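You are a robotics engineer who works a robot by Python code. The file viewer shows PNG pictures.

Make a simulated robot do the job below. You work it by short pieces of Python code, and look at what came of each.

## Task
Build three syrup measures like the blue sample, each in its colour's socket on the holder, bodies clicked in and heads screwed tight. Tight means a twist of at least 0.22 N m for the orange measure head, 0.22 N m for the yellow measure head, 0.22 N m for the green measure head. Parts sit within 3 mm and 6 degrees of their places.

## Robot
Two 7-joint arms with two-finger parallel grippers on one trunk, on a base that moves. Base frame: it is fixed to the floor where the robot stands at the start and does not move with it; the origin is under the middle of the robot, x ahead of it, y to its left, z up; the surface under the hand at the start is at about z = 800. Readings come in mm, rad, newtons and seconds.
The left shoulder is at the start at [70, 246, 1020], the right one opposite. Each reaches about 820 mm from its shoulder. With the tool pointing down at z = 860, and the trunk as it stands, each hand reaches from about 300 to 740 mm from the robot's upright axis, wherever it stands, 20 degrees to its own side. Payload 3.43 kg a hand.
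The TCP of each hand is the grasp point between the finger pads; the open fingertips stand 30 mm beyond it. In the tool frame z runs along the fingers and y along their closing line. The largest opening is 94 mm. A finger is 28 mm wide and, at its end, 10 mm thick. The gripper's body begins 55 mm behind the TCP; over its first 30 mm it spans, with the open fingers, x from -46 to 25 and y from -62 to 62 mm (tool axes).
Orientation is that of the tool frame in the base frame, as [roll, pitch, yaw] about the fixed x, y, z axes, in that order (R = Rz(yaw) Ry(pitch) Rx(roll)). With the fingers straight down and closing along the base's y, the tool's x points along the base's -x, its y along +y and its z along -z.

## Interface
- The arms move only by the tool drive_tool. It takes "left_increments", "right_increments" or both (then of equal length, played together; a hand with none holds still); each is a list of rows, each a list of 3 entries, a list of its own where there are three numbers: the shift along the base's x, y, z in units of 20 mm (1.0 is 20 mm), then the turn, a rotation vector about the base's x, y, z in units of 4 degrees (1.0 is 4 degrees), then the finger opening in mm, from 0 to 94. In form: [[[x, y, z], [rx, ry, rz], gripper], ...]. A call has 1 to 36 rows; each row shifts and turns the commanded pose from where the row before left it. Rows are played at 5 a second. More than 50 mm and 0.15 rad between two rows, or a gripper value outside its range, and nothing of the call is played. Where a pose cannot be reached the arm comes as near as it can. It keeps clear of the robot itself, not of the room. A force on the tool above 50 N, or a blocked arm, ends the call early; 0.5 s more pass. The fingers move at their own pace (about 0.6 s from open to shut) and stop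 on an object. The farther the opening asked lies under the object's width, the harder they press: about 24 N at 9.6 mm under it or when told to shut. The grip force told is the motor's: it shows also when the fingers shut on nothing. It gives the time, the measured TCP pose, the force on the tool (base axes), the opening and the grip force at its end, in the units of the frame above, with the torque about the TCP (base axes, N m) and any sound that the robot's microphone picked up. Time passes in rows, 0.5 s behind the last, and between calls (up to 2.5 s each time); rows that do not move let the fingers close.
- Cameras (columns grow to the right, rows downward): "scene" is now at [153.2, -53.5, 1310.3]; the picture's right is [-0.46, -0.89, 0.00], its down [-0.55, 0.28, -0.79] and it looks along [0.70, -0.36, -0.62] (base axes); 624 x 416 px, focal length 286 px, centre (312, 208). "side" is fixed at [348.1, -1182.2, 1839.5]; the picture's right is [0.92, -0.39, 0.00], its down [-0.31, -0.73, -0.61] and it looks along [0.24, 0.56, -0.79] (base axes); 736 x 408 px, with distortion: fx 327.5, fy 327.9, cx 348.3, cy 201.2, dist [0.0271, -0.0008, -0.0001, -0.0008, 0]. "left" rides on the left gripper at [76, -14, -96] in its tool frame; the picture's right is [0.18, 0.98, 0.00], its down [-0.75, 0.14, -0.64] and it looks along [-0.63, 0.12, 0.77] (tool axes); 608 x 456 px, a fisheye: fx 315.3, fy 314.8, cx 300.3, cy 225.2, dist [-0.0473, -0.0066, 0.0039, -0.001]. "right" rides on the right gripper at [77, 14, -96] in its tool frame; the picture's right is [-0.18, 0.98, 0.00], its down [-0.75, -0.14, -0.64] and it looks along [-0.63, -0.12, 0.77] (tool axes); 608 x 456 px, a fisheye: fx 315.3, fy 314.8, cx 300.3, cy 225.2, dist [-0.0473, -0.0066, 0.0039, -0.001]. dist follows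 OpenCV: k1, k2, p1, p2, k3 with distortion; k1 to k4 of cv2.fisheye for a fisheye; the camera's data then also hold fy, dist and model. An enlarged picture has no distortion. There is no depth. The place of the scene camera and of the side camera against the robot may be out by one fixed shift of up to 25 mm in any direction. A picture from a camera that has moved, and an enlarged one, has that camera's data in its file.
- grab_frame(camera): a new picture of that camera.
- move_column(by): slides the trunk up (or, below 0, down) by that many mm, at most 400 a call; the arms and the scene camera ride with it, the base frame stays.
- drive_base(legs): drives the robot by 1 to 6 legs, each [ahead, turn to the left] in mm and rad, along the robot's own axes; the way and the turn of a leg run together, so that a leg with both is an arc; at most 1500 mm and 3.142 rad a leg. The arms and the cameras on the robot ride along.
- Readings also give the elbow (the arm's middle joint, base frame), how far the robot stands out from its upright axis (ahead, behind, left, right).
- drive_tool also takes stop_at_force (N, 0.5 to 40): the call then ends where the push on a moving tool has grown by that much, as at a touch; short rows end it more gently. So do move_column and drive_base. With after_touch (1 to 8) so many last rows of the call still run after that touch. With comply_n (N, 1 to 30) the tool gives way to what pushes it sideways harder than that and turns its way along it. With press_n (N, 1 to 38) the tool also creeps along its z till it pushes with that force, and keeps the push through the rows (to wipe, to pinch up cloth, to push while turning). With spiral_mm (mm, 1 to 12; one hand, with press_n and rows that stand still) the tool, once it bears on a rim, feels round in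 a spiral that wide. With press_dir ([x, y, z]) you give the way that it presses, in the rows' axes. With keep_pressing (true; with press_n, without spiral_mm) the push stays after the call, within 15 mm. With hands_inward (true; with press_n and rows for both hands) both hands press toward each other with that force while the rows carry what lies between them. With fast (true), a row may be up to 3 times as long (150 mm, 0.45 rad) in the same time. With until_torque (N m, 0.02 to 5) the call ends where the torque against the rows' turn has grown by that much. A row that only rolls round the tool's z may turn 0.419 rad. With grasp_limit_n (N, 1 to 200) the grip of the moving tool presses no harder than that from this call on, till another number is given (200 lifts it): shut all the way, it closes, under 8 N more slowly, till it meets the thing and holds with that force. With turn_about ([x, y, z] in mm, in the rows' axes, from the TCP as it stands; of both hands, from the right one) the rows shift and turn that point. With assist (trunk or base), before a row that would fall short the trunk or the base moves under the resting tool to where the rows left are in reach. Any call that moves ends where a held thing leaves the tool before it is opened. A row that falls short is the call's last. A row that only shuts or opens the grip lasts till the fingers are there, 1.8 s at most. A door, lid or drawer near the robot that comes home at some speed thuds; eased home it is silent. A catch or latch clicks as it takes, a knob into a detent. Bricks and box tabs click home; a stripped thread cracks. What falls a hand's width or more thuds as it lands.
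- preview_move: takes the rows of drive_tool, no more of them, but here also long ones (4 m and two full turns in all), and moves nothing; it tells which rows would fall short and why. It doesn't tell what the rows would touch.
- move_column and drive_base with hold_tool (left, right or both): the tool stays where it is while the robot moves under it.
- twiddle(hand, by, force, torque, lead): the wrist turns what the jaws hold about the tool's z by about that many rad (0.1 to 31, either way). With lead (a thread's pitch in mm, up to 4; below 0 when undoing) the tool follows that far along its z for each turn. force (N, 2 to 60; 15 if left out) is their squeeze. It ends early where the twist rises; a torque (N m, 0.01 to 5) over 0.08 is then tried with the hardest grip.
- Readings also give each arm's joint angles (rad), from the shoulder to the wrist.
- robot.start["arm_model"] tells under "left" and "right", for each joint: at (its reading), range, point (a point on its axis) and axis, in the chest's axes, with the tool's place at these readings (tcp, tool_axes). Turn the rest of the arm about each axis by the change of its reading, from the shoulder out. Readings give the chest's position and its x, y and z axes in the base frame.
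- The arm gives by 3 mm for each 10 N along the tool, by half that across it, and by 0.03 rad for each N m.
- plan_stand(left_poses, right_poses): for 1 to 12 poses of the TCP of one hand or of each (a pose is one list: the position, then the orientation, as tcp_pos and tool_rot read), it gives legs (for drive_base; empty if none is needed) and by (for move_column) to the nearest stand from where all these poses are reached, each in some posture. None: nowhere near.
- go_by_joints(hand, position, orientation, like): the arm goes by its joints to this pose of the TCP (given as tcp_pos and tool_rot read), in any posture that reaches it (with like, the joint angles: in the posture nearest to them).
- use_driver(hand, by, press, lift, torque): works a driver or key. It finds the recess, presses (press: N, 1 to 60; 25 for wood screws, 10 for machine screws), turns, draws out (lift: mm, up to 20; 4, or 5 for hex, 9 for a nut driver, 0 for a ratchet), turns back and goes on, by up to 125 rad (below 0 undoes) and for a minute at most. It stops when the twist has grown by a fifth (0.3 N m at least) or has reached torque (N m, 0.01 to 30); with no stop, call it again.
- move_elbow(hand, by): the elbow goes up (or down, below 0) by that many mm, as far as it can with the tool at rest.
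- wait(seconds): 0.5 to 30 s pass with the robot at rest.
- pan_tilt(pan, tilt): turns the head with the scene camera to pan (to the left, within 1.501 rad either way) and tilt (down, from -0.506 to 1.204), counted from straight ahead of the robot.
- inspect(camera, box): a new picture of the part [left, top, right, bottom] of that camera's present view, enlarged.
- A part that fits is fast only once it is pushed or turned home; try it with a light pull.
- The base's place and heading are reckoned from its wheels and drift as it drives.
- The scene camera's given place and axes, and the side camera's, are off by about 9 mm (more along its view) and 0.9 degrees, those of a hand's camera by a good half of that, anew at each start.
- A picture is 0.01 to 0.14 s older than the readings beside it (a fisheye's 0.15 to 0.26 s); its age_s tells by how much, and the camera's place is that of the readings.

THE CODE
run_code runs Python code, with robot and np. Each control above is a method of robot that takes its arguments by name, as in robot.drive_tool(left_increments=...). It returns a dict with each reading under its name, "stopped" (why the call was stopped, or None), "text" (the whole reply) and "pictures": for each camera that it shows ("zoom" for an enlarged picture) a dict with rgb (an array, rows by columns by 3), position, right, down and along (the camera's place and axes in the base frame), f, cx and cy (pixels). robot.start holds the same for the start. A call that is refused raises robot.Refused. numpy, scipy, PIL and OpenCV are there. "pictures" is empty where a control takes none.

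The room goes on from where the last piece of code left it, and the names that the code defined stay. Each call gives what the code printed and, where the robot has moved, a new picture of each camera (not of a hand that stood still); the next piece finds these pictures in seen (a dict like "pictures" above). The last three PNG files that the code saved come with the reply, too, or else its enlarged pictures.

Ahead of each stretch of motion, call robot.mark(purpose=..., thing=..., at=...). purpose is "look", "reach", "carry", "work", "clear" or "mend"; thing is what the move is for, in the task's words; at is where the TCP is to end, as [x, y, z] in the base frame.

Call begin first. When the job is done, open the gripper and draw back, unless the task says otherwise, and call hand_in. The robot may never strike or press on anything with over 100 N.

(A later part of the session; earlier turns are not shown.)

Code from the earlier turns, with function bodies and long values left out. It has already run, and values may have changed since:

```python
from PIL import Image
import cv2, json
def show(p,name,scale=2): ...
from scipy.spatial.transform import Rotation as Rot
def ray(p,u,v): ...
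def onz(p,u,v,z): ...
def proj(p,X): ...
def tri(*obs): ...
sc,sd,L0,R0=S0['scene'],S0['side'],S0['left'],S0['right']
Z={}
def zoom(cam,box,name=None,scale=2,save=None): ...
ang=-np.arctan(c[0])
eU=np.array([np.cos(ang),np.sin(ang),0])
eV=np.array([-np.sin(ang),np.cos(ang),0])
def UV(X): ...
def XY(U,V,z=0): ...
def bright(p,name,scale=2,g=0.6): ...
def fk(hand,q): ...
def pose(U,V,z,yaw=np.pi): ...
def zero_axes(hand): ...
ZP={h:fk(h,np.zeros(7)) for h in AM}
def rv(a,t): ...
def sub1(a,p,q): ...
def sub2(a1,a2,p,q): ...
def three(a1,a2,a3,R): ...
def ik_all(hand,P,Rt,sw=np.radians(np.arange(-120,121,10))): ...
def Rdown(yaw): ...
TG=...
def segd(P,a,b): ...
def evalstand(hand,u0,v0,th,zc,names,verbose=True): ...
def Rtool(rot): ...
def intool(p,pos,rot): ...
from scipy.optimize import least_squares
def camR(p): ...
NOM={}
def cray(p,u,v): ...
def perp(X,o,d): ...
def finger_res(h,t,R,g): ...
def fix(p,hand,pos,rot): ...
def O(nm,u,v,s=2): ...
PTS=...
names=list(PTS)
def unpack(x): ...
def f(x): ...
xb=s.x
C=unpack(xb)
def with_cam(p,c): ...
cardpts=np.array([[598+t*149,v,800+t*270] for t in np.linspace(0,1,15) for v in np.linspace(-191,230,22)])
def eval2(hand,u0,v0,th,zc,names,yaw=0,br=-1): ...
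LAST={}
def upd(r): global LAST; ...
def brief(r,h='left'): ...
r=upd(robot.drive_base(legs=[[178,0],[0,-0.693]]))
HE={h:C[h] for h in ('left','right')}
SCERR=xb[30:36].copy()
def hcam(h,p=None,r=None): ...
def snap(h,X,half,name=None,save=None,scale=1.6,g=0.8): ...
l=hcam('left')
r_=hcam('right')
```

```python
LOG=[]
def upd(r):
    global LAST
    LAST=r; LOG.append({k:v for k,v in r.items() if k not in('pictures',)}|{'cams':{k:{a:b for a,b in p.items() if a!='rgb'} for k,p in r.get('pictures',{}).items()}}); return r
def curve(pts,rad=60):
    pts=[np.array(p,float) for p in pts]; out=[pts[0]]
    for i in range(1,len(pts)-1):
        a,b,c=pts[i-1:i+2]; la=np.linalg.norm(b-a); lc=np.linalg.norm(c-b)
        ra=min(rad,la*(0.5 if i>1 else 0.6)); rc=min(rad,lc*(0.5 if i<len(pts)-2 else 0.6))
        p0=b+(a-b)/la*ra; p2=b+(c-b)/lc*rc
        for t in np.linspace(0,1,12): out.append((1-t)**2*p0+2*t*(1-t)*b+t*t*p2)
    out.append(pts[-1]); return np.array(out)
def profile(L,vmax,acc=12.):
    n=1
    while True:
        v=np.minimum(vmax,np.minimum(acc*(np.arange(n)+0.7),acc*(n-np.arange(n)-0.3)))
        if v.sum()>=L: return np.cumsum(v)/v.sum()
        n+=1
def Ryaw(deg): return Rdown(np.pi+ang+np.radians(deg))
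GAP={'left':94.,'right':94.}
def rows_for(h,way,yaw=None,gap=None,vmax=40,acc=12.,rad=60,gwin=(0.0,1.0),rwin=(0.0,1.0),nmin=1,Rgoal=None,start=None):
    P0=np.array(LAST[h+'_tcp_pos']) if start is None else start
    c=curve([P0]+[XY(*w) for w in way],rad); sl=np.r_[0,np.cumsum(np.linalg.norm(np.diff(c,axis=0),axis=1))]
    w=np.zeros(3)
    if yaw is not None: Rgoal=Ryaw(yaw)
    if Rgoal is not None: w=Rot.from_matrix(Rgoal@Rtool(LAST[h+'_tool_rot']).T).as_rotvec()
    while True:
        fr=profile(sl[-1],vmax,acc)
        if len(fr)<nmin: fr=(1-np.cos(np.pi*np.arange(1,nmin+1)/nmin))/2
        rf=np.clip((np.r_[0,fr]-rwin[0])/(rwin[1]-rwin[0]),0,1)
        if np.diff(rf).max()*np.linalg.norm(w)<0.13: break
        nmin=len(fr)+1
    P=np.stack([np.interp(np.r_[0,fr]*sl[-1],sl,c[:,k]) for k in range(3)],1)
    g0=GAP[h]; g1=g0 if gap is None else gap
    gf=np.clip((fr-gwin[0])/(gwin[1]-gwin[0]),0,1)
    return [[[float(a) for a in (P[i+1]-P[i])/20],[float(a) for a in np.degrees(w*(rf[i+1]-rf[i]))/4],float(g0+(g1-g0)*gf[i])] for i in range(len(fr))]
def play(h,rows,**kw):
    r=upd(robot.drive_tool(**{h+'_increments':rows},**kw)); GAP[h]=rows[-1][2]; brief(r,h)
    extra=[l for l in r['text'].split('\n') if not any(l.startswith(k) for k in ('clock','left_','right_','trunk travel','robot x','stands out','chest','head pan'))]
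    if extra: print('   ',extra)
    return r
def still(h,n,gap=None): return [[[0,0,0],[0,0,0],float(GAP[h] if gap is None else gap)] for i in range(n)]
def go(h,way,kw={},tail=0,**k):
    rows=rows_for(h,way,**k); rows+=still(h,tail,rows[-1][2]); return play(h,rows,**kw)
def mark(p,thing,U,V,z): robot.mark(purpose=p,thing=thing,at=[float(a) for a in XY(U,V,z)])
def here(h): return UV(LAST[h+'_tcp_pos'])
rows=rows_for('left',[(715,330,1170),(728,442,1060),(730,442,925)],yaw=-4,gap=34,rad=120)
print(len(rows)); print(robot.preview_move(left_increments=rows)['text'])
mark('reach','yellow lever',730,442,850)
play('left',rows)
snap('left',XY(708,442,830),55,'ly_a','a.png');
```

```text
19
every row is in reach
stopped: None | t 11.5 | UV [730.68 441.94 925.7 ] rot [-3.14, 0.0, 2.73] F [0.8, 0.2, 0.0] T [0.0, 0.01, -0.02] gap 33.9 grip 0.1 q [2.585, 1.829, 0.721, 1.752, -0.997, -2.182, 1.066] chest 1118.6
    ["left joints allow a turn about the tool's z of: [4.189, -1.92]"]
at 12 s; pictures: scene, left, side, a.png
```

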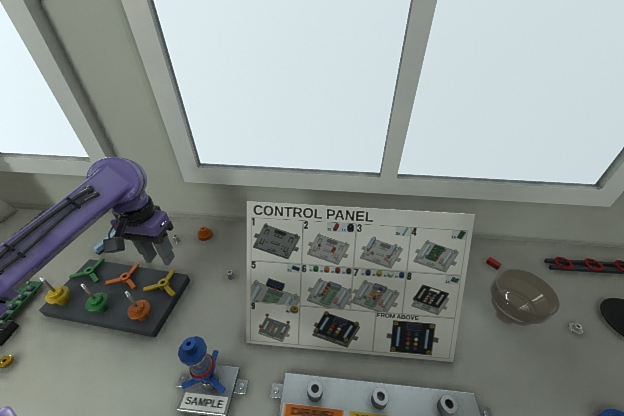

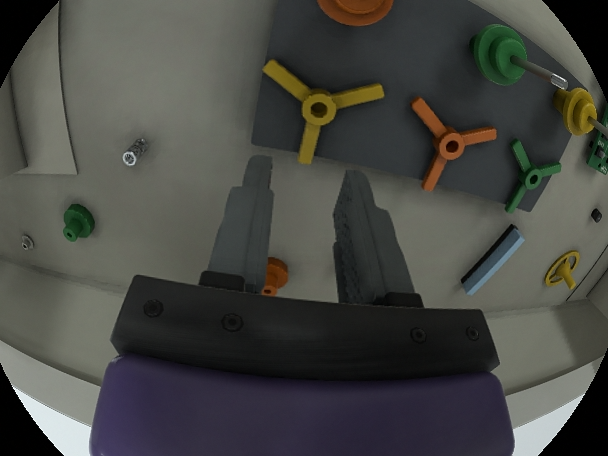

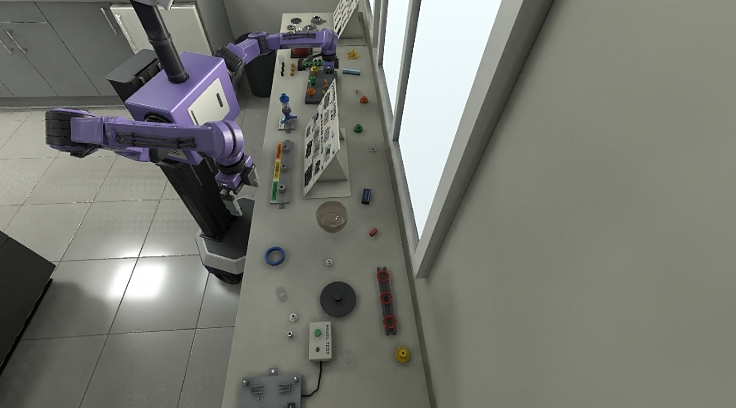

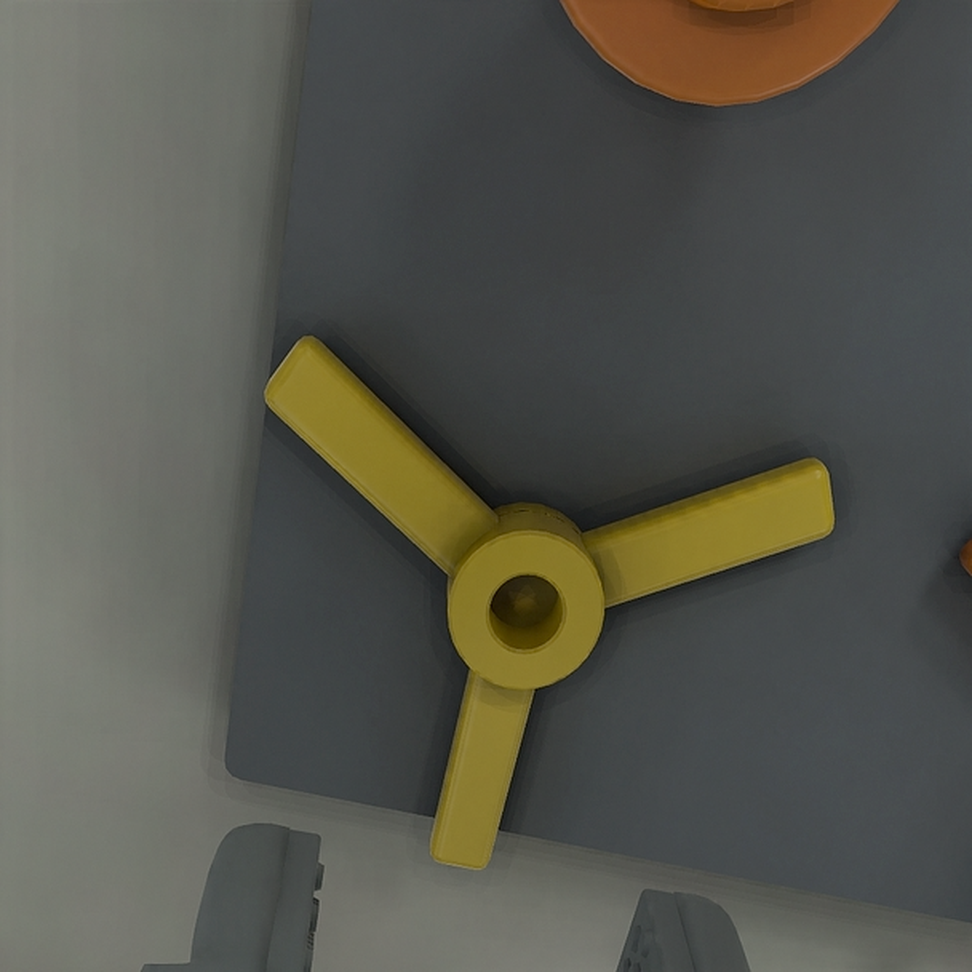

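```python
print(LAST['left_elbow'],UV(LAST['left_elbow']))
p=zoom('scene',[295,372,335,408]); bright(p,'a.png',1.6,0.7)
p=snap('left',XY(708,442,830),14,'ly_b','b.png',1.4,0.6)
p=snap('left',XY(720,640,830),70,'lg_a','c.png',1.6,0.7)
```

```text
[567.8, 365.0, 1059.5] [ 412.13  534.58 1059.5 ]
at 12 s; pictures: a.png, b.png, c.png
```

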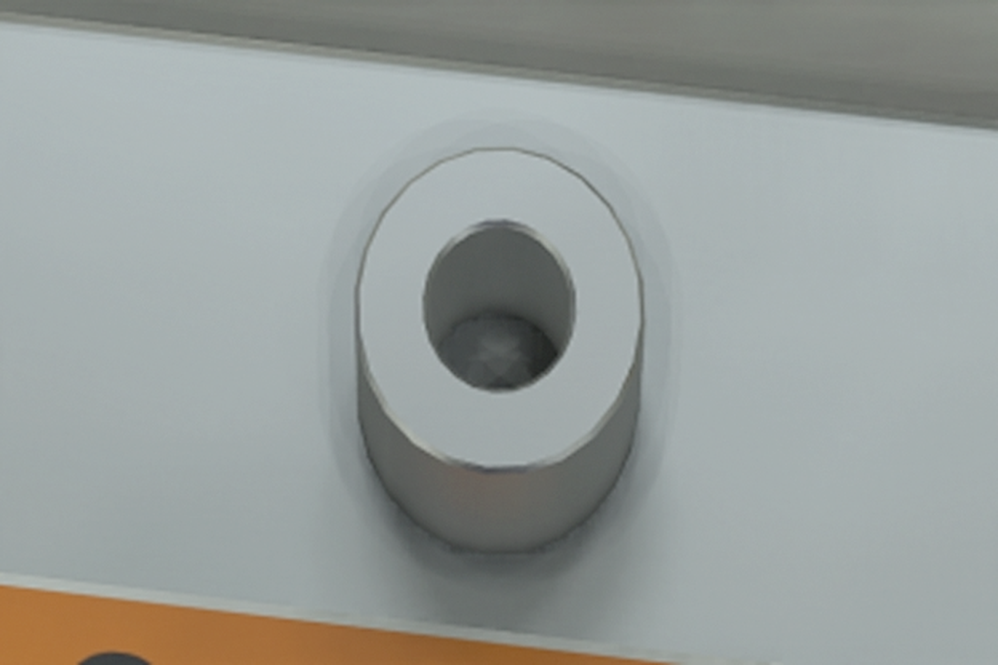

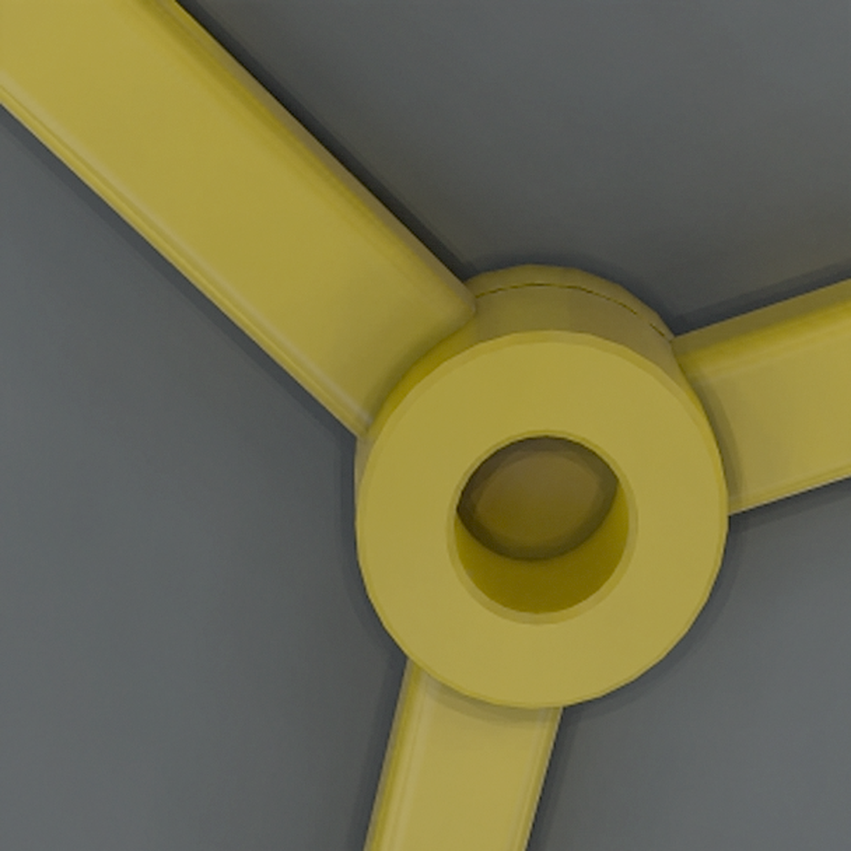

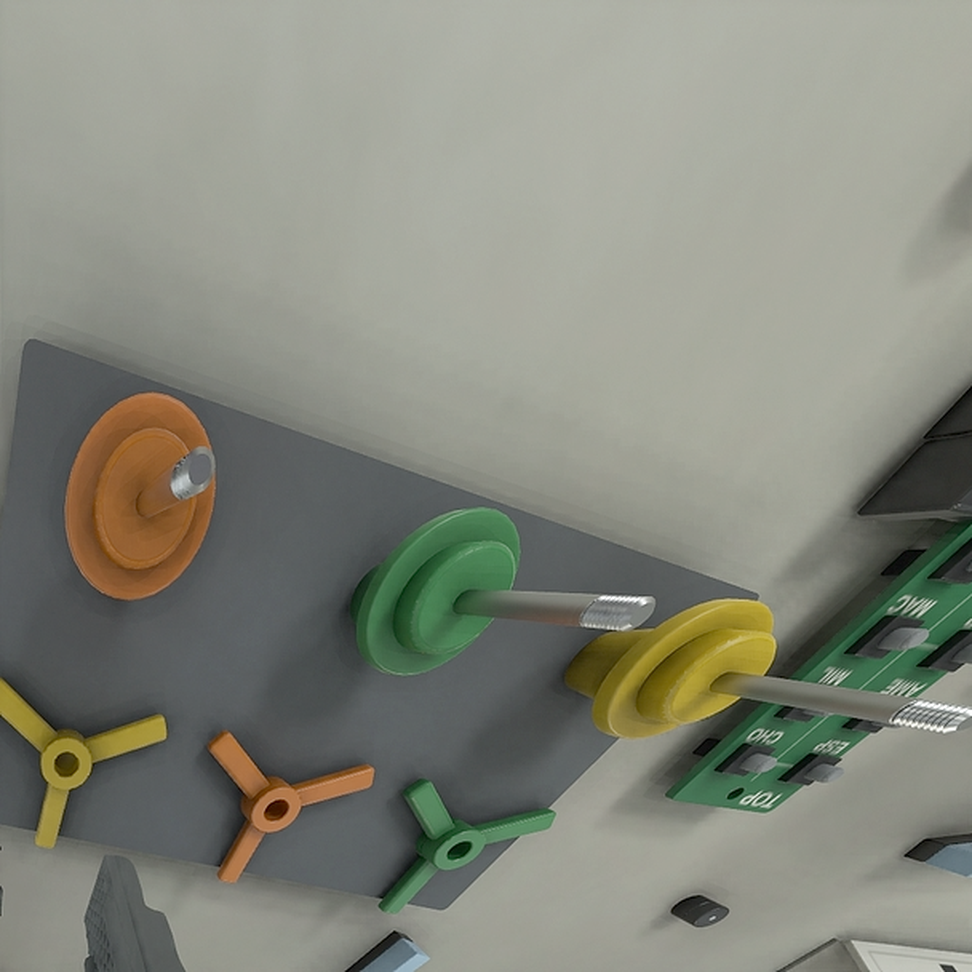

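```python
from scipy.ndimage import map_coordinates, gaussian_filter
def circ(U,V,z,r,a0=0,a1=360,n=48,tilt=(0,0)):
    t=np.radians(np.linspace(a0,a1,n,endpoint=(a1-a0)<360))
    du=r*np.cos(t); dv=r*np.sin(t)
    return (U+du)[:,None]*eU+(V+dv)[:,None]*eV+np.outer(z-du*tilt[0]-dv*tilt[1],[0,0,1.])
def line(a,b,n=20): return np.array([XY(*(np.array(a,float)+(np.array(b,float)-np.array(a,float))*t)) for t in np.linspace(0,1,n)])
def _img(p):
    if '_sm' not in p: p['_sm']=[gaussian_filter(np.sqrt(p['rgb'][...,c].astype(float))*16,0.9) for c in range(3)]
    return p['_sm']
def find_edges(p,X,w):
    uv=proj(p,X); tg=np.gradient(uv,axis=0); tg/=np.linalg.norm(tg,axis=1)[:,None]+1e-9; nm=np.stack([tg[:,1],-tg[:,0]],1)
    s=np.arange(-w-1,w+1.01,0.5); Q=uv[:,None,:]+s[None,:,None]*nm[:,None,:]-0.5
    prof=np.stack([sum(map_coordinates(c,[Q[...,1]+k*tg[:,None,1],Q[...,0]+k*tg[:,None,0]],order=1,mode='nearest') for k in (-1.5,0,1.5))/3 for c in _img(p)],-1)
    g=np.linalg.norm(prof[:,2:]-prof[:,:-2],axis=-1); ss=s[1:-1]
    gw=g*np.exp(-0.5*(ss/(w*0.9))**2); i=np.clip(gw.argmax(1),1,len(ss)-2); k=np.arange(len(i))
    den=g[k,i-1]-2*g[k,i]+g[k,i+1]; off=np.where(den<0,0.5*(g[k,i-1]-g[k,i+1])/np.where(den<0,den,-1),0).clip(-1,1)*0.5
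    H,W=p['rgb'].shape[:2]; ok=(uv[:,0]>3)&(uv[:,0]<W-3)&(uv[:,1]>3)&(uv[:,1]<H-3)&(g[k,i]>0.8)
    return uv+(ss[i]+off)[:,None]*nm,nm,np.minimum(g[k,i]/4,1)*ok
def fit(model,x0,ws=(14,8,4,2.5),prior=None,verbose=True):
    x=np.array(x0,float)
    for w in ws:
        ED=[find_edges(p,X,w) for p,X in model(x)]
        def f(x):
            r=[((proj(p,X)-e)*n).sum(1)*wt for (p,X),(e,n,wt) in zip(model(x),ED)]
            if prior: r.append(np.array(prior(x),float))
            return np.concatenate(r)
        s=least_squares(f,x,loss='cauchy',f_scale=max(w/4,0.6)); x=s.x
    if verbose: print('fit',x,'med res %.2f'%np.median(np.abs(s.fun[s.fun!=0])))
    return x
def draw(p,curves,name,scale=1.6,g=0.75,col=(255,0,255),pts=()):
    a=(255*(p['rgb']/255.)**g).astype(np.uint8); a=cv2.resize(a,None,fx=scale,fy=scale,interpolation=cv2.INTER_CUBIC)
    for X in curves:
        for u,v in proj(p,X):
            if abs(u)<3000 and abs(v)<3000: cv2.circle(a,(int(round((u*scale-0.5)*8)),int(round((v*scale-0.5)*8))),10,col,-1,cv2.LINE_AA,3)
    if name: Image.fromarray(a).save(name)
    return a
def dmodel(model,x,p,name,**k): return draw(p,[X for q,X in model(x) if q is p],name,**k)
def facing(p,U,V):
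    c=UV(p['position']); return np.degrees(np.arctan2(c[1]-V,c[0]-U))
pa,pb=Z['ly_a'],Z['ly_b']
c=UV(onz(pb,542/1.4,520/1.4,833.8)); print(c,UV(onz(pb,727/1.4,520/1.4,833.8)),UV(onz(pb,632/1.4,525/1.4,833.8)))
def m(x):
    a=facing(pb,x[0],x[1])
    return [(pb,circ(x[0],x[1],833.8,x[2])),(pb,circ(x[0],x[1],833.8-x[3],x[2],a-25,a+25,16)),(pb,circ(x[0],x[1],833.8-x[4],x[5],a-45,a+45,16)+0*eU)][:2]
x=fit(m,[c[0],c[1],11,13,0,0]); dmodel(m,x,pb,'a.png',scale=1.2)
for z in (826,829,832):
    E_=[UV(onz(pa,u/1.6,v/1.6,z)) for u,v in [(286,364),(830,497),(459,864)]]
    cc=np.mean(E_,0); print(z,cc,[(round(np.linalg.norm(e-cc),1),round(np.degrees(np.arctan2(*(e-cc)[1::-1])),1)) for e in E_])
print('arm width',np.linalg.norm(onz(pa,430/1.6,850/1.6,829)-onz(pa,492/1.6,860/1.6,829)))
```

```text
[710.7  449.34 833.8 ] [709.45 460.1  833.8 ] [710.37 454.62 833.8 ]
fit [711.07 449.38  10.88  13.26   0.     0.  ] med res 0.15
826 [711.35 449.66 826.  ] [(np.float64(43.6), np.float64(-125.9)), (np.float64(43.4), np.float64(114.5)), (np.float64(43.8), np.float64(-5.4))]
829 [710.4  449.36 829.  ] [(np.float64(43.0), np.float64(-125.9)), (np.float64(42.8), np.float64(114.5)), (np.float64(43.1), np.float64(-5.4))]
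832 [709.45 449.06 832.  ] [(np.float64(42.3), np.float64(-125.9)), (np.float64(42.1), np.float64(114.5)), (np.float64(42.5), np.float64(-5.4))]
arm width 10.150106949214972
at 12 s; pictures: a.png
```

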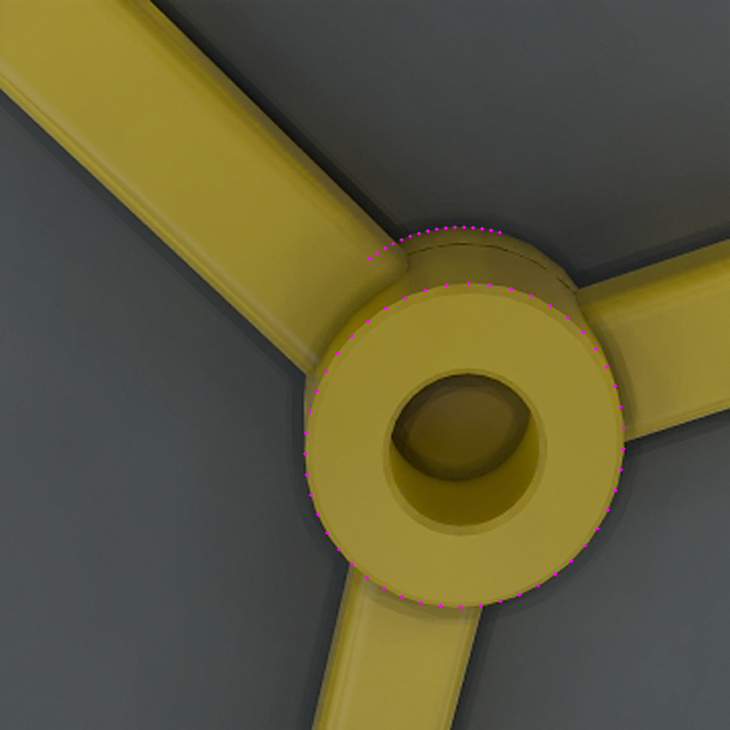

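```python
p2=snap('left',XY(720,549,833),16,'lo_b'); p3=snap('left',XY(729,649,833),18,'lg_b')
res=[]
for p,c in ((pb,(711,449.4)),(p2,(720.5,548.5)),(p3,(730,648))):
    m=lambda x:[(p,circ(x[0],x[1],833.8,x[2]))]
    x=fit(m,[*c,10.9],ws=(25,14,8,4,2.5)); res.append((x,dmodel(m,x,p,None,scale=0.7)))
Image.fromarray(np.hstack([a for _,a in res])).save('a.png')
print([np.linalg.norm(res[i+1][0][:2]-res[i][0][:2]) for i in (0,1)], UV(pb['position']))
def scam(p):
    q=dict(p); R=Rot.from_rotvec(SCERR[3:]).as_matrix()
    return q
p=zoom('scene',[95,215,199,325],'s2_tray'); bright(p,'b.png',1.8,0.75)
```

```text
fit [711.07 449.38  10.88] med res 0.13
fit [720.48 548.01  10.86] med res 0.12
fit [729.9  646.58  10.87] med res 0.19
[np.float64(99.08056180811151), np.float64(99.01927646964491)] [ 649.13  430.14 1022.98]
at 12 s; pictures: a.png, b.png
```

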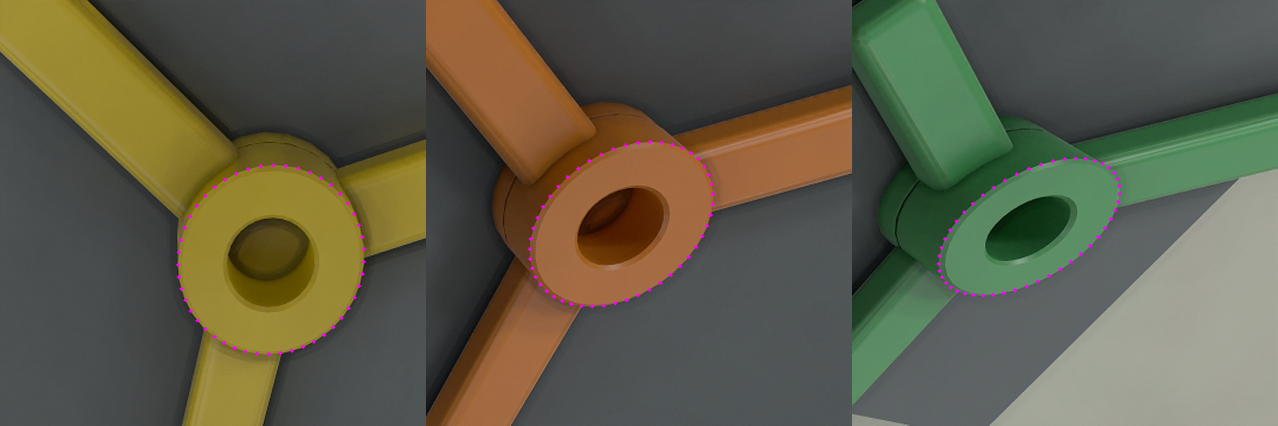

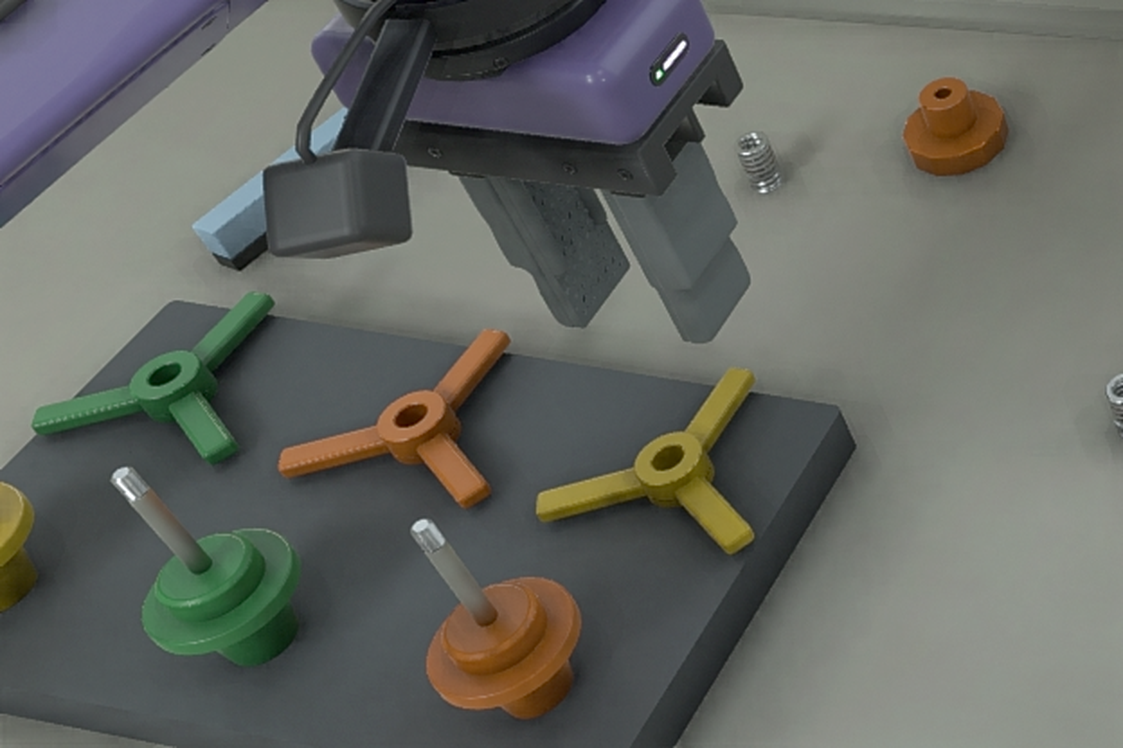

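```python
def dirU(deg): return np.array([np.cos(np.radians(deg)),np.sin(np.radians(deg)),0])
hub=np.array([711.66,449.56,832.0]); g=hub+26.5*dirU(-5.5)+[0,0,19.3]
mark('reach','yellow lever',*g)
go('left',[g+[0,0,35],g],yaw=-5.5,gap=22,vmax=18,acc=7,rad=25,rwin=(0,0.6),tail=1)
RH=10.975
def fit_circle(p,c,r,a0=0,a1=360,ws=(25,14,8,4,2.5),save=None):
    m=lambda x:[(p,circ(x[0],x[1],x[2],r,a0,a1,64))]
    x=fit(m,c,ws=ws,verbose=False)
    if save: dmodel(m,x,p,save,scale=1.2)
    return x
def totool(p,Xuv): return Rtool(p['rot']).T@(XY(*Xuv)-p['tcp'])
p=snap('left',XY(*hub),22,'ly_c'); x=fit_circle(p,hub,RH,save='a.png'); print(x,totool(p,x))
```

```text
stopped: None | t 13.4 | UV [737.01 446.53 850.6 ] rot [3.14, -0.002, 2.704] F [-0.5, 0.5, 2.6] T [0.03, -0.03, -0.01] gap 23.0 grip 0.1 q [2.594, 1.826, 0.515, 1.684, -1.189, -1.883, 0.853] chest 1119.4
    ["left joints allow a turn about the tool's z of: [3.84, -2.094]"]
[711.84 449.45 831.85] [25.29  0.49 18.8 ]
at 13 s; pictures: scene, left, side, a.png
```

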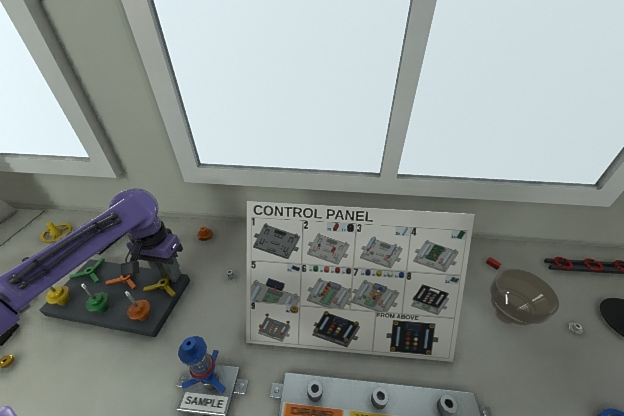

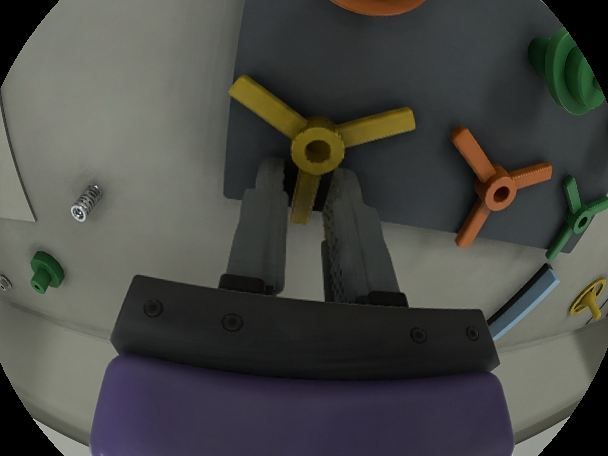

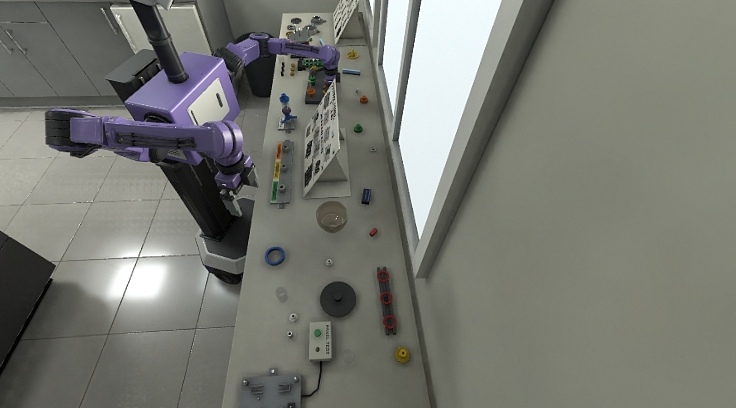

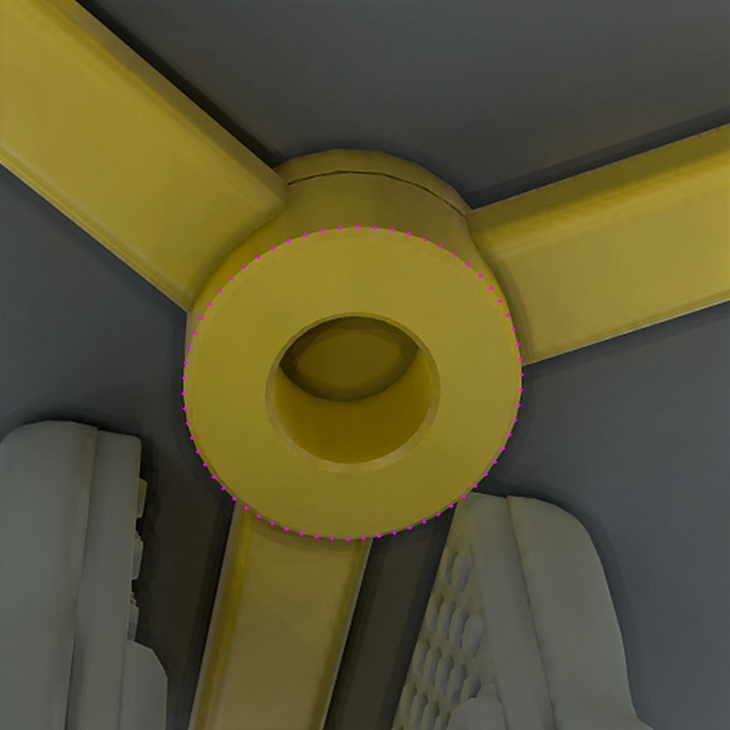

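```python
def step(dU=0,dV=0,dz=0,gap=None,h='left',rot=(0,0,0)):
    d=XY(dU,dV,dz)/20; return [[float(a) for a in d],[float(a)/4 for a in rot],float(GAP[h] if gap is None else gap)]
r=play('left',[step(0.6,0.3,0.5,gap=14)]+still('left',3,0))
print(r['text'])
p=snap('left',XY(*hub),22,'ly_d'); x=fit_circle(p,hub,RH,save='a.png'); print(x,totool(p,x))
```

```text
stopped: None | t 14.7 | UV [736.04 445.66 852.3 ] rot [3.14, 0.0, 2.704] F [0.3, 0.0, 1.4] T [-0.01, 0.01, -0.02] gap 8.9 grip 23.7 q [2.594, 1.824, 0.515, 1.684, -1.189, -1.881, 0.853] chest 1118.3
    ["left joints allow a turn about the tool's z of: [3.84, -2.094]"]
clock: 14.7
left_tcp_pos: [843.0, 172.4, 852.3]
left_tool_rot: [3.14, 0.0, 2.704]
left_ft_force: [0.3, 0.0, 1.4]
left_mean force: [-0.4, 0.21, 0.67]
left_torque: [-0.01, 0.01, -0.02]
left_finger_gap: 8.9
left_finger_force: 23.7
left_joint angles: [2.594, 1.824, 0.515, 1.684, -1.189, -1.881, 0.853]
left_elbow: [570.7, 360.9, 1058.0]
right_tcp_pos: [305.4, -573.3, 1149.5]
right_tool_rot: [3.141, 0.001, 2.438]
right_ft_force: [-0.3, 1.4, -0.5]
right_mean force: [0.01, 0.11, 0.1]
right_torque: [0.0, -0.01, 0.01]
right_finger_gap: 94.1
right_finger_force: 0.0
right_joint angles: [2.958, 0.705, 0.29, 1.658, 1.838, 1.831, 2.841]
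right_elbow: [7.5, -415.5, 1334.3]
left joints allow a turn about the tool's z of: [3.84, -2.094]
trunk travel left (down, up): [-700.0, 140.0]
robot x, y, heading: [180.0, -3.9, -0.701]
stands out: [518.0, 272.0, 623.0, 503.0]
chest position: [178.8, -1.2, 1118.3]
chest axes: [[0.7624, -0.6471, 0.0], [0.6471, 0.7624, 0.0], [0.0, 0.0, 1.0]]
head pan, tilt: [0.449, 0.7]
[710.61 448.4  833.52] [25.58  0.29 18.78]
at 15 s; pictures: scene, left, side, a.png
```

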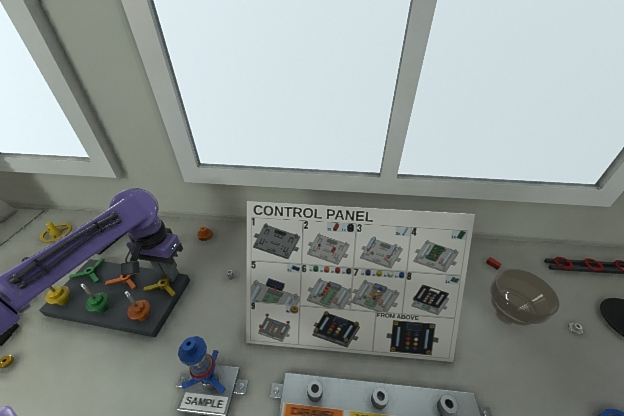

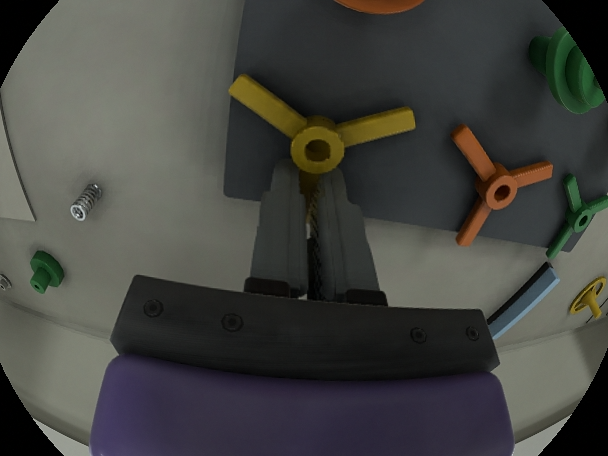

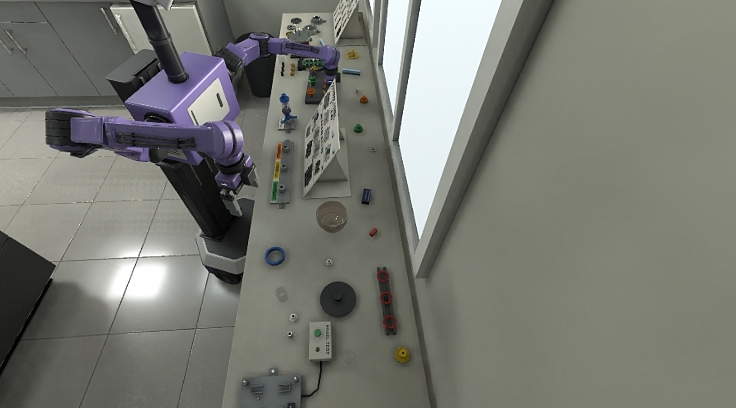

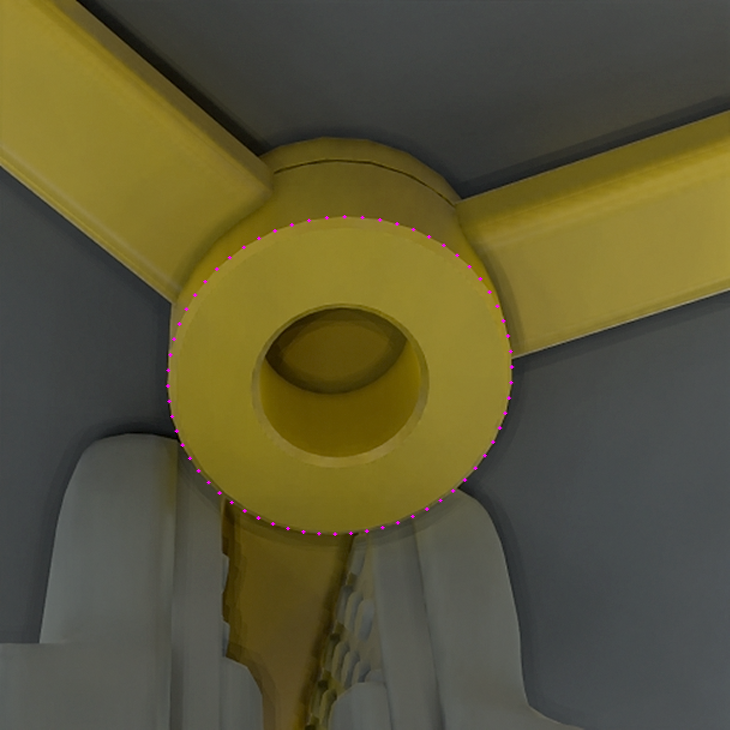

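```python
for r in LOG:
    if 'left' in r['cams']:
        c=r['cams']['left']; P,R_,_=fk('left',r['left_joint angles']); ax=np.array(r['chest axes'])
        Rt=camR(c)@NOM['left'][1].T; Rt=Rot.from_matrix(Rt).as_matrix()
        print(r['clock'],UV(r['left_tcp_pos']),UV(c['position']-Rt@np.array([76,-14,-96])),UV(np.array(r['chest position'])+ax.T@P),Rot.from_matrix(Rt).as_euler('xyz')*1000,r['left_tool_rot'])
for k in ('ly_c','ly_d'): pass
t,R=HE['left']
def tray_(nm,u,v,s): return R@cray(Z[nm],u/s,v/s)
for side,obs in ((-1,[('L_f1',679,141,1.6,93.9),('ly_a',320,835,1.6,33.9),('ly_c',140,437,1.2,23.0)]),(1,[('L_f2',220,136,1.6,93.9),('ly_a',645,890,1.6,33.9),('ly_c',466,492,1.2,23.0)])):
    A=np.zeros((3,3)); b=np.zeros(3); rs=[]
    for nm,u,v,s,g in obs:
        d=tray_(nm,u,v,s); o=t-np.array([0,side*g/2,0]); M=np.eye(3)-np.outer(d,d); A+=M; b+=M@o; rs.append((o,M))
    X=np.linalg.solve(A,b); print(side,X,[round(np.linalg.norm(M@(X-o)),2) for o,M in rs])
```

```text
-1 [13.   -0.62 31.33] [np.float64(0.03), np.float64(0.08), np.float64(0.06)]
1 [12.78  1.1  31.64] [np.float64(0.06), np.float64(0.07), np.float64(0.04)]
at 15 s; pictures: none, as the robot has not moved
```

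```python
EXTRA={'left':[(-1,1,cray(Z['ly_a'],320/1.6,835/1.6),33.9),(-1,1,cray(Z['ly_c'],140/1.2,437/1.2),23.0),(1,1,cray(Z['ly_a'],645/1.6,890/1.6),33.9),(1,1,cray(Z['ly_c'],466/1.2,492/1.2),23.0)],'right':[]}
def fBA(x):
    C=unpack(x); res=[]
    for i,h in enumerate(('left','right')):
        res+=finger_res(h,*C[h],x[12:18]); res+=list(x[6*i:6*i+3]/4)+list(x[6*i+3:6*i+6]/0.007)
        for sy,sx,d,g in EXTRA[h]: res+=list(perp(np.array([sx*x[12],sy*(g/2+x[13]),30]),C[h][0],C[h][1]@d)/0.2)
        res+=list(x[18+6*i:21+6*i]/0.8)+list(x[21+6*i:24+6*i]/0.001)
    res+=[(x[12]-13.7)/0.7,(x[13]-0.8)/1.0]+list(x[30:33]/15)+list(x[33:36]/0.012)
    for j,n in enumerate(names):
        X=x[36+3*j:39+3*j]
        for nm,d in PTS[n]:
            o,R=C[nm[0]]; res+=list(perp(X,o,R@d)/(np.linalg.norm(X-o)*0.0015))
    res.append((x[36+2]-x[39+2])/0.2)
    k=36+3*names.index('ly'); res+=[(x[k+2]-x[k+5])/0.2,(x[k+2]-x[k+8])/0.2]
    return np.array(res)
s=least_squares(fBA,xb,loss='soft_l1'); xb=s.x; print(s.cost,xb[12:18])
sig=np.sqrt(np.diag(np.linalg.inv(s.jac.T@s.jac)))
for i in (0,1): print(xb[6*i:6*i+3],np.degrees(xb[6*i+3:6*i+6]),sig[6*i:6*i+3],np.degrees(sig[6*i+3:6*i+6]))
C=unpack(xb); HE={h:C[h] for h in ('left','right')}; print(HE['left'][0],HE['right'][0])
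W0={n:xb[36+3*j:39+3*j] for j,n in enumerate(names)}
for n in ('so','sy','ly','stop','rivL'): print(n,UV(W0[n]))
def hcam(h,p=None,r=None):
    r=r or LAST
    base=dict(p) if p is not None else {k:v for k,v in L0.items() if k!='rgb'}
    q=fix(base,h,r[h+'_tcp_pos'],r[h+'_tool_rot']); q['hand']=h; q['tcp']=np.array(r[h+'_tcp_pos']); q['rot']=np.array(r[h+'_tool_rot']); q['gap']=r[h+'_finger_gap']; q['clock']=r['clock']
    if p is not None: q['raw']=(np.array(p['position']),camR(p))
    return q
def refix(p): 
    q=fix(p,p['hand'],p['tcp'],p['rot']); p.update({k:q[k] for k in ('position','right','down','along')})
for k,p in Z.items():
    if 'hand' in p: refix(p)
for k in ('ly_b','ly_c','ly_d'):
    x=fit_circle(Z[k],hub,RH); print(k,x,totool(Z[k],x))
def three_poses(h):
    r=LAST; c=robot.grab_frame(camera=h)['pictures'][h]; P,R_,_=fk(h,r[h+'_joint angles']); ax=np.array(r['chest axes'])
    Rt=Rot.from_matrix(camR(c)@NOM[h][1].T).as_matrix()
    print(UV(r[h+'_tcp_pos']),UV(c['position']-Rt@NOM[h][0]),UV(np.array(r['chest position'])+ax.T@P))
three_poses('left')
```

```text
15.74321632985525 [ 13.83   0.8   24.52 -63.74  21.45  39.1 ]
[ 6.37 -4.35 -0.87] [-0.29  0.17  0.05] [0.74 0.45 0.7 ] [0.14 0.29 0.12]
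[-2.13 -1.36  1.45] [-0.68 -0.28  0.07] [0.71 0.36 0.67] [0.11 0.29 0.12]
[ 81.36 -17.74 -98.47] [ 75.68  14.23 -92.55]
so [516.03  76.87 834.01]
sy [516.26 -38.36 834.02]
ly [701.48 453.45 835.13]
stop [517.46 272.51 963.12]
rivL [516.56 149.61 805.18]
ly_b [710.76 449.41 833.48] [20.39  6.23 92.21]
ly_c [711.01 449.34 833.08] [26.11  0.31 17.57]
ly_d [709.78 448.29 834.75] [26.39  0.1  17.55]
[736.04 445.66 852.3 ] [736.22 446.04 851.49] [737.72 446.59 851.43]
at 15 s; pictures: none, as the robot has not moved
```

```python
P=here('left')
mark('carry','yellow lever',543,-45,865)
rows=rows_for('left',[P+[0,0,22]],vmax=9,acc=5)
play('left',rows,stop_at_force=12)
if not LAST['stopped']:
    go('left',[(735,445,965),(620,250,1010)],yaw=-2,vmax=38,rad=70)
print(UV(LAST['left_elbow']))
def tool2uv(h,v): return UV(np.array(LAST[h+'_tcp_pos'])+Rtool(LAST[h+'_tool_rot'])@np.array(v,float))
c=tool2uv('left',[26.4,0.1,17.55]); p=snap('left',XY(*c),24,'ly_e'); x=fit_circle(p,c,RH,save='a.png'); print(totool(p,x))
def szoom(cam,Xuv,half,name=None,save='b.png',scale=1.6,g=0.75):
    c=robot.grab_frame(camera=cam)['pictures'][cam]; X=XY(*Xuv); u,v=proj(c,X); d=(X-c['position'])@c['along']; s=half/d*c['f']; H,W=c['rgb'].shape[:2]
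    p=zoom(cam,[max(0,u-s),max(0,v-s),min(W,u+s),min(H,v+s)],name)
    if save: bright(p,save,scale,g)
    return p
szoom('scene',c-[0,0,10],55); szoom('side',c-[0,0,10],110,save='c.png');
```

```text
stopped: None | t 16.2 | UV [737.35 446.76 873.4 ] rot [3.14, 0.0, 2.704] F [-0.5, 0.0, 1.3] T [0.0, -0.01, 0.04] gap 8.9 grip 23.9 q [2.574, 1.819, 0.586, 1.696, -1.14, -1.957, 0.892] chest 1118.3
    ["left joints allow a turn about the tool's z of: [4.014, -2.094]"]
stopped: None | t 18.8 | UV [ 620.2   250.48 1009.8 ] rot [3.139, 0.003, 2.765] F [-0.3, -0.5, 0.3] T [0.0, 0.0, -0.03] gap 8.9 grip 23.7 q [2.409, 1.59, 1.014, 2.309, -0.592, -2.243, 1.873] chest 1118.3
    ["left joints allow a turn about the tool's z of: [4.887, -1.047]"]
[ 449.55  528.18 1122.2 ]
[26.31  0.07 17.71]
at 19 s; pictures: scene, left, side, a.png, b.png, c.png
```

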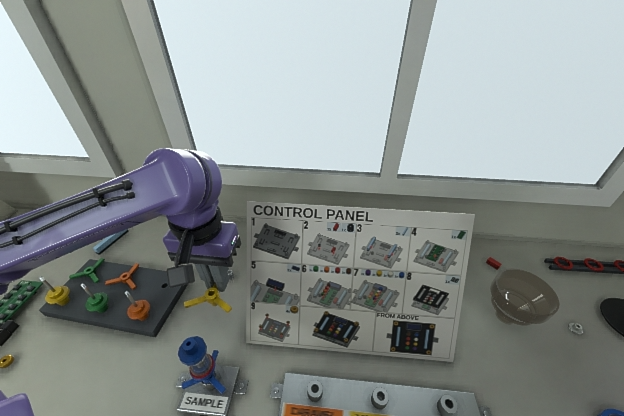

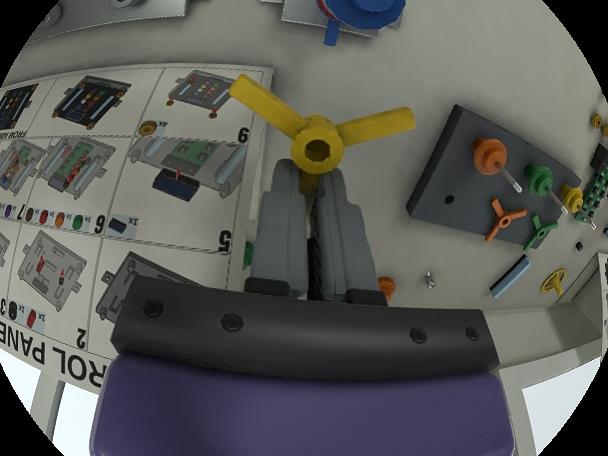

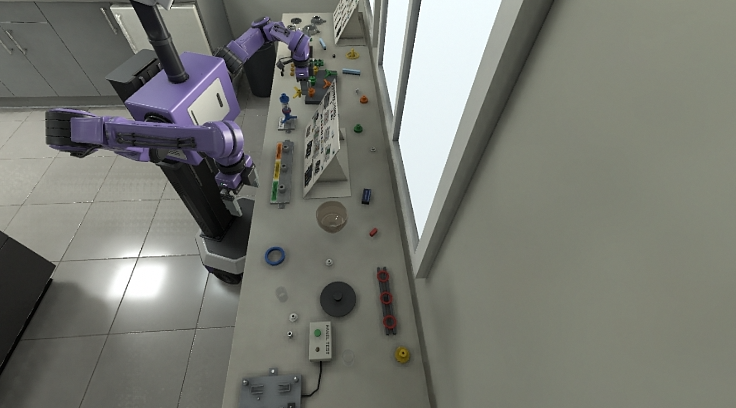

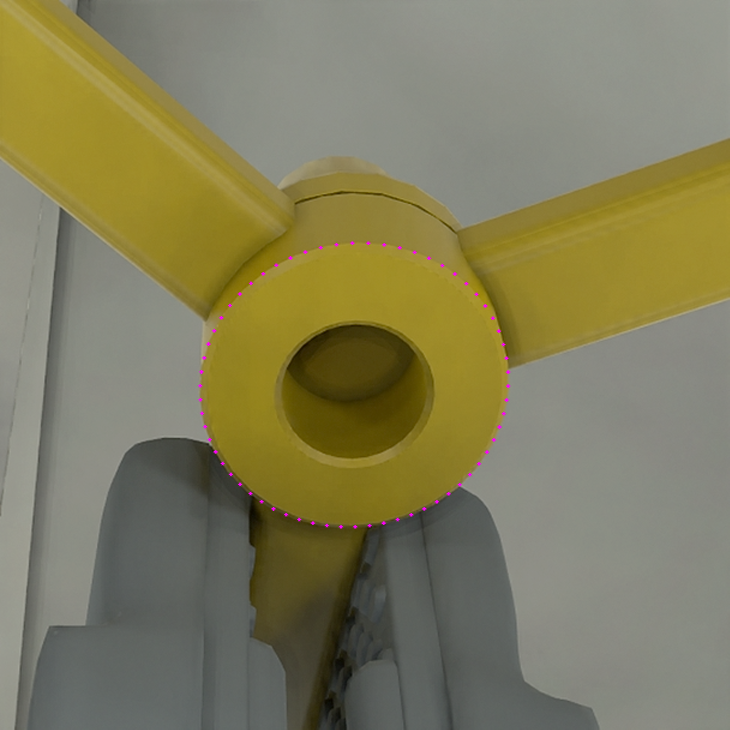

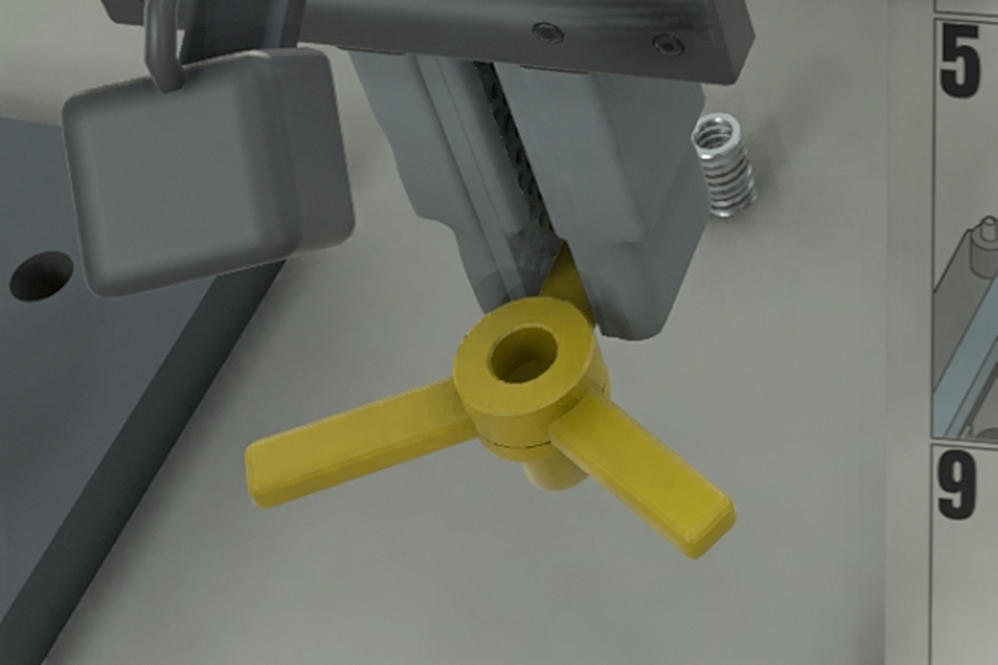

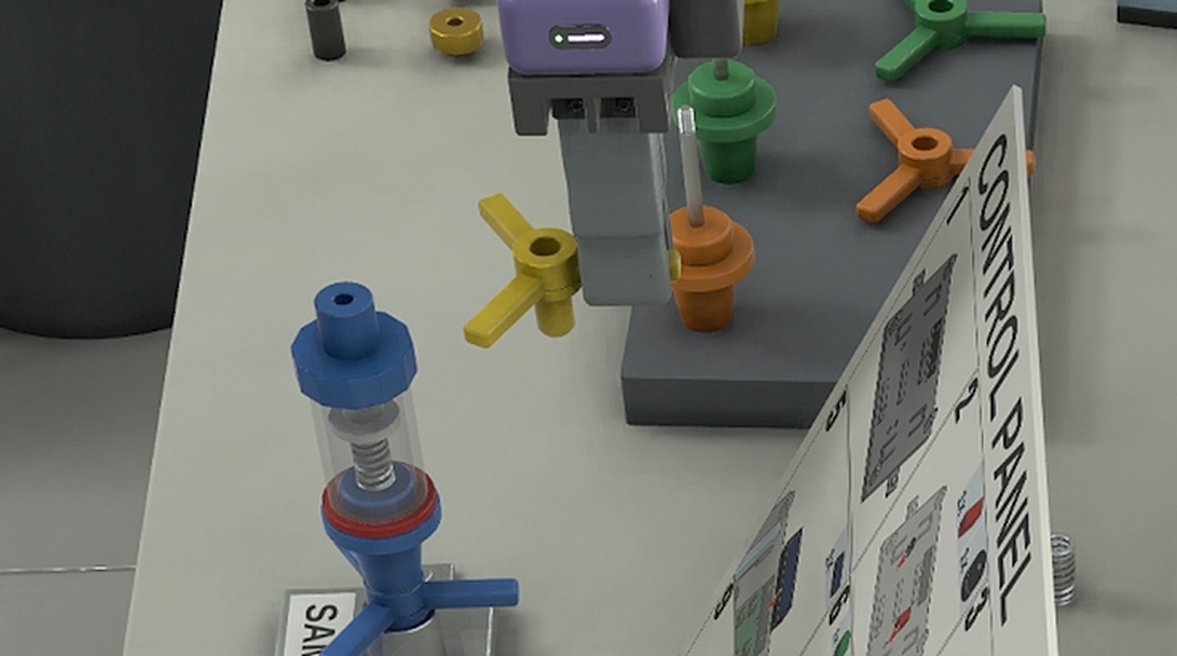

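```python
go('left',[(560,20,995),(543,-43,965),(543,-43,925)],yaw=0,vmax=38,rad=70)
print(UV(LAST['left_elbow']))
c=tool2uv('left',[26.4,0.1,17.55]); p=snap('left',XY(*c),24,'ly_f'); x=fit_circle(p,c,RH); print(totool(p,x))
snap('left',XY(517,-43,834),24,'sy_a','a.png'); snap('left',XY(517,72,834),22,'so_a','b.png',1.0); snap('left',XY(517,-158,834),22,'sg_a','c.png',1.0); three_poses('left')
```

```text
stopped: None | t 21.7 | UV [543.08 -43.75 925.5 ] rot [-3.137, -0.005, 2.8] F [-0.2, 0.0, 0.0] T [0.02, -0.02, 0.0] gap 8.9 grip 24.0 q [2.07, 0.426, 1.096, 2.039, -0.862, -1.365, 2.183] chest 1120.8
    ["left joints allow a turn about the tool's z of: [5.934, -1.92]"]
[ 584.84  263.56 1237.8 ]
[26.16  0.12 17.93]
[543.08 -43.75 925.5 ] [542.13 -43.82 924.12] [542.97 -43.61 925.83]
at 22 s; pictures: scene, left, side, a.png, b.png, c.png
```

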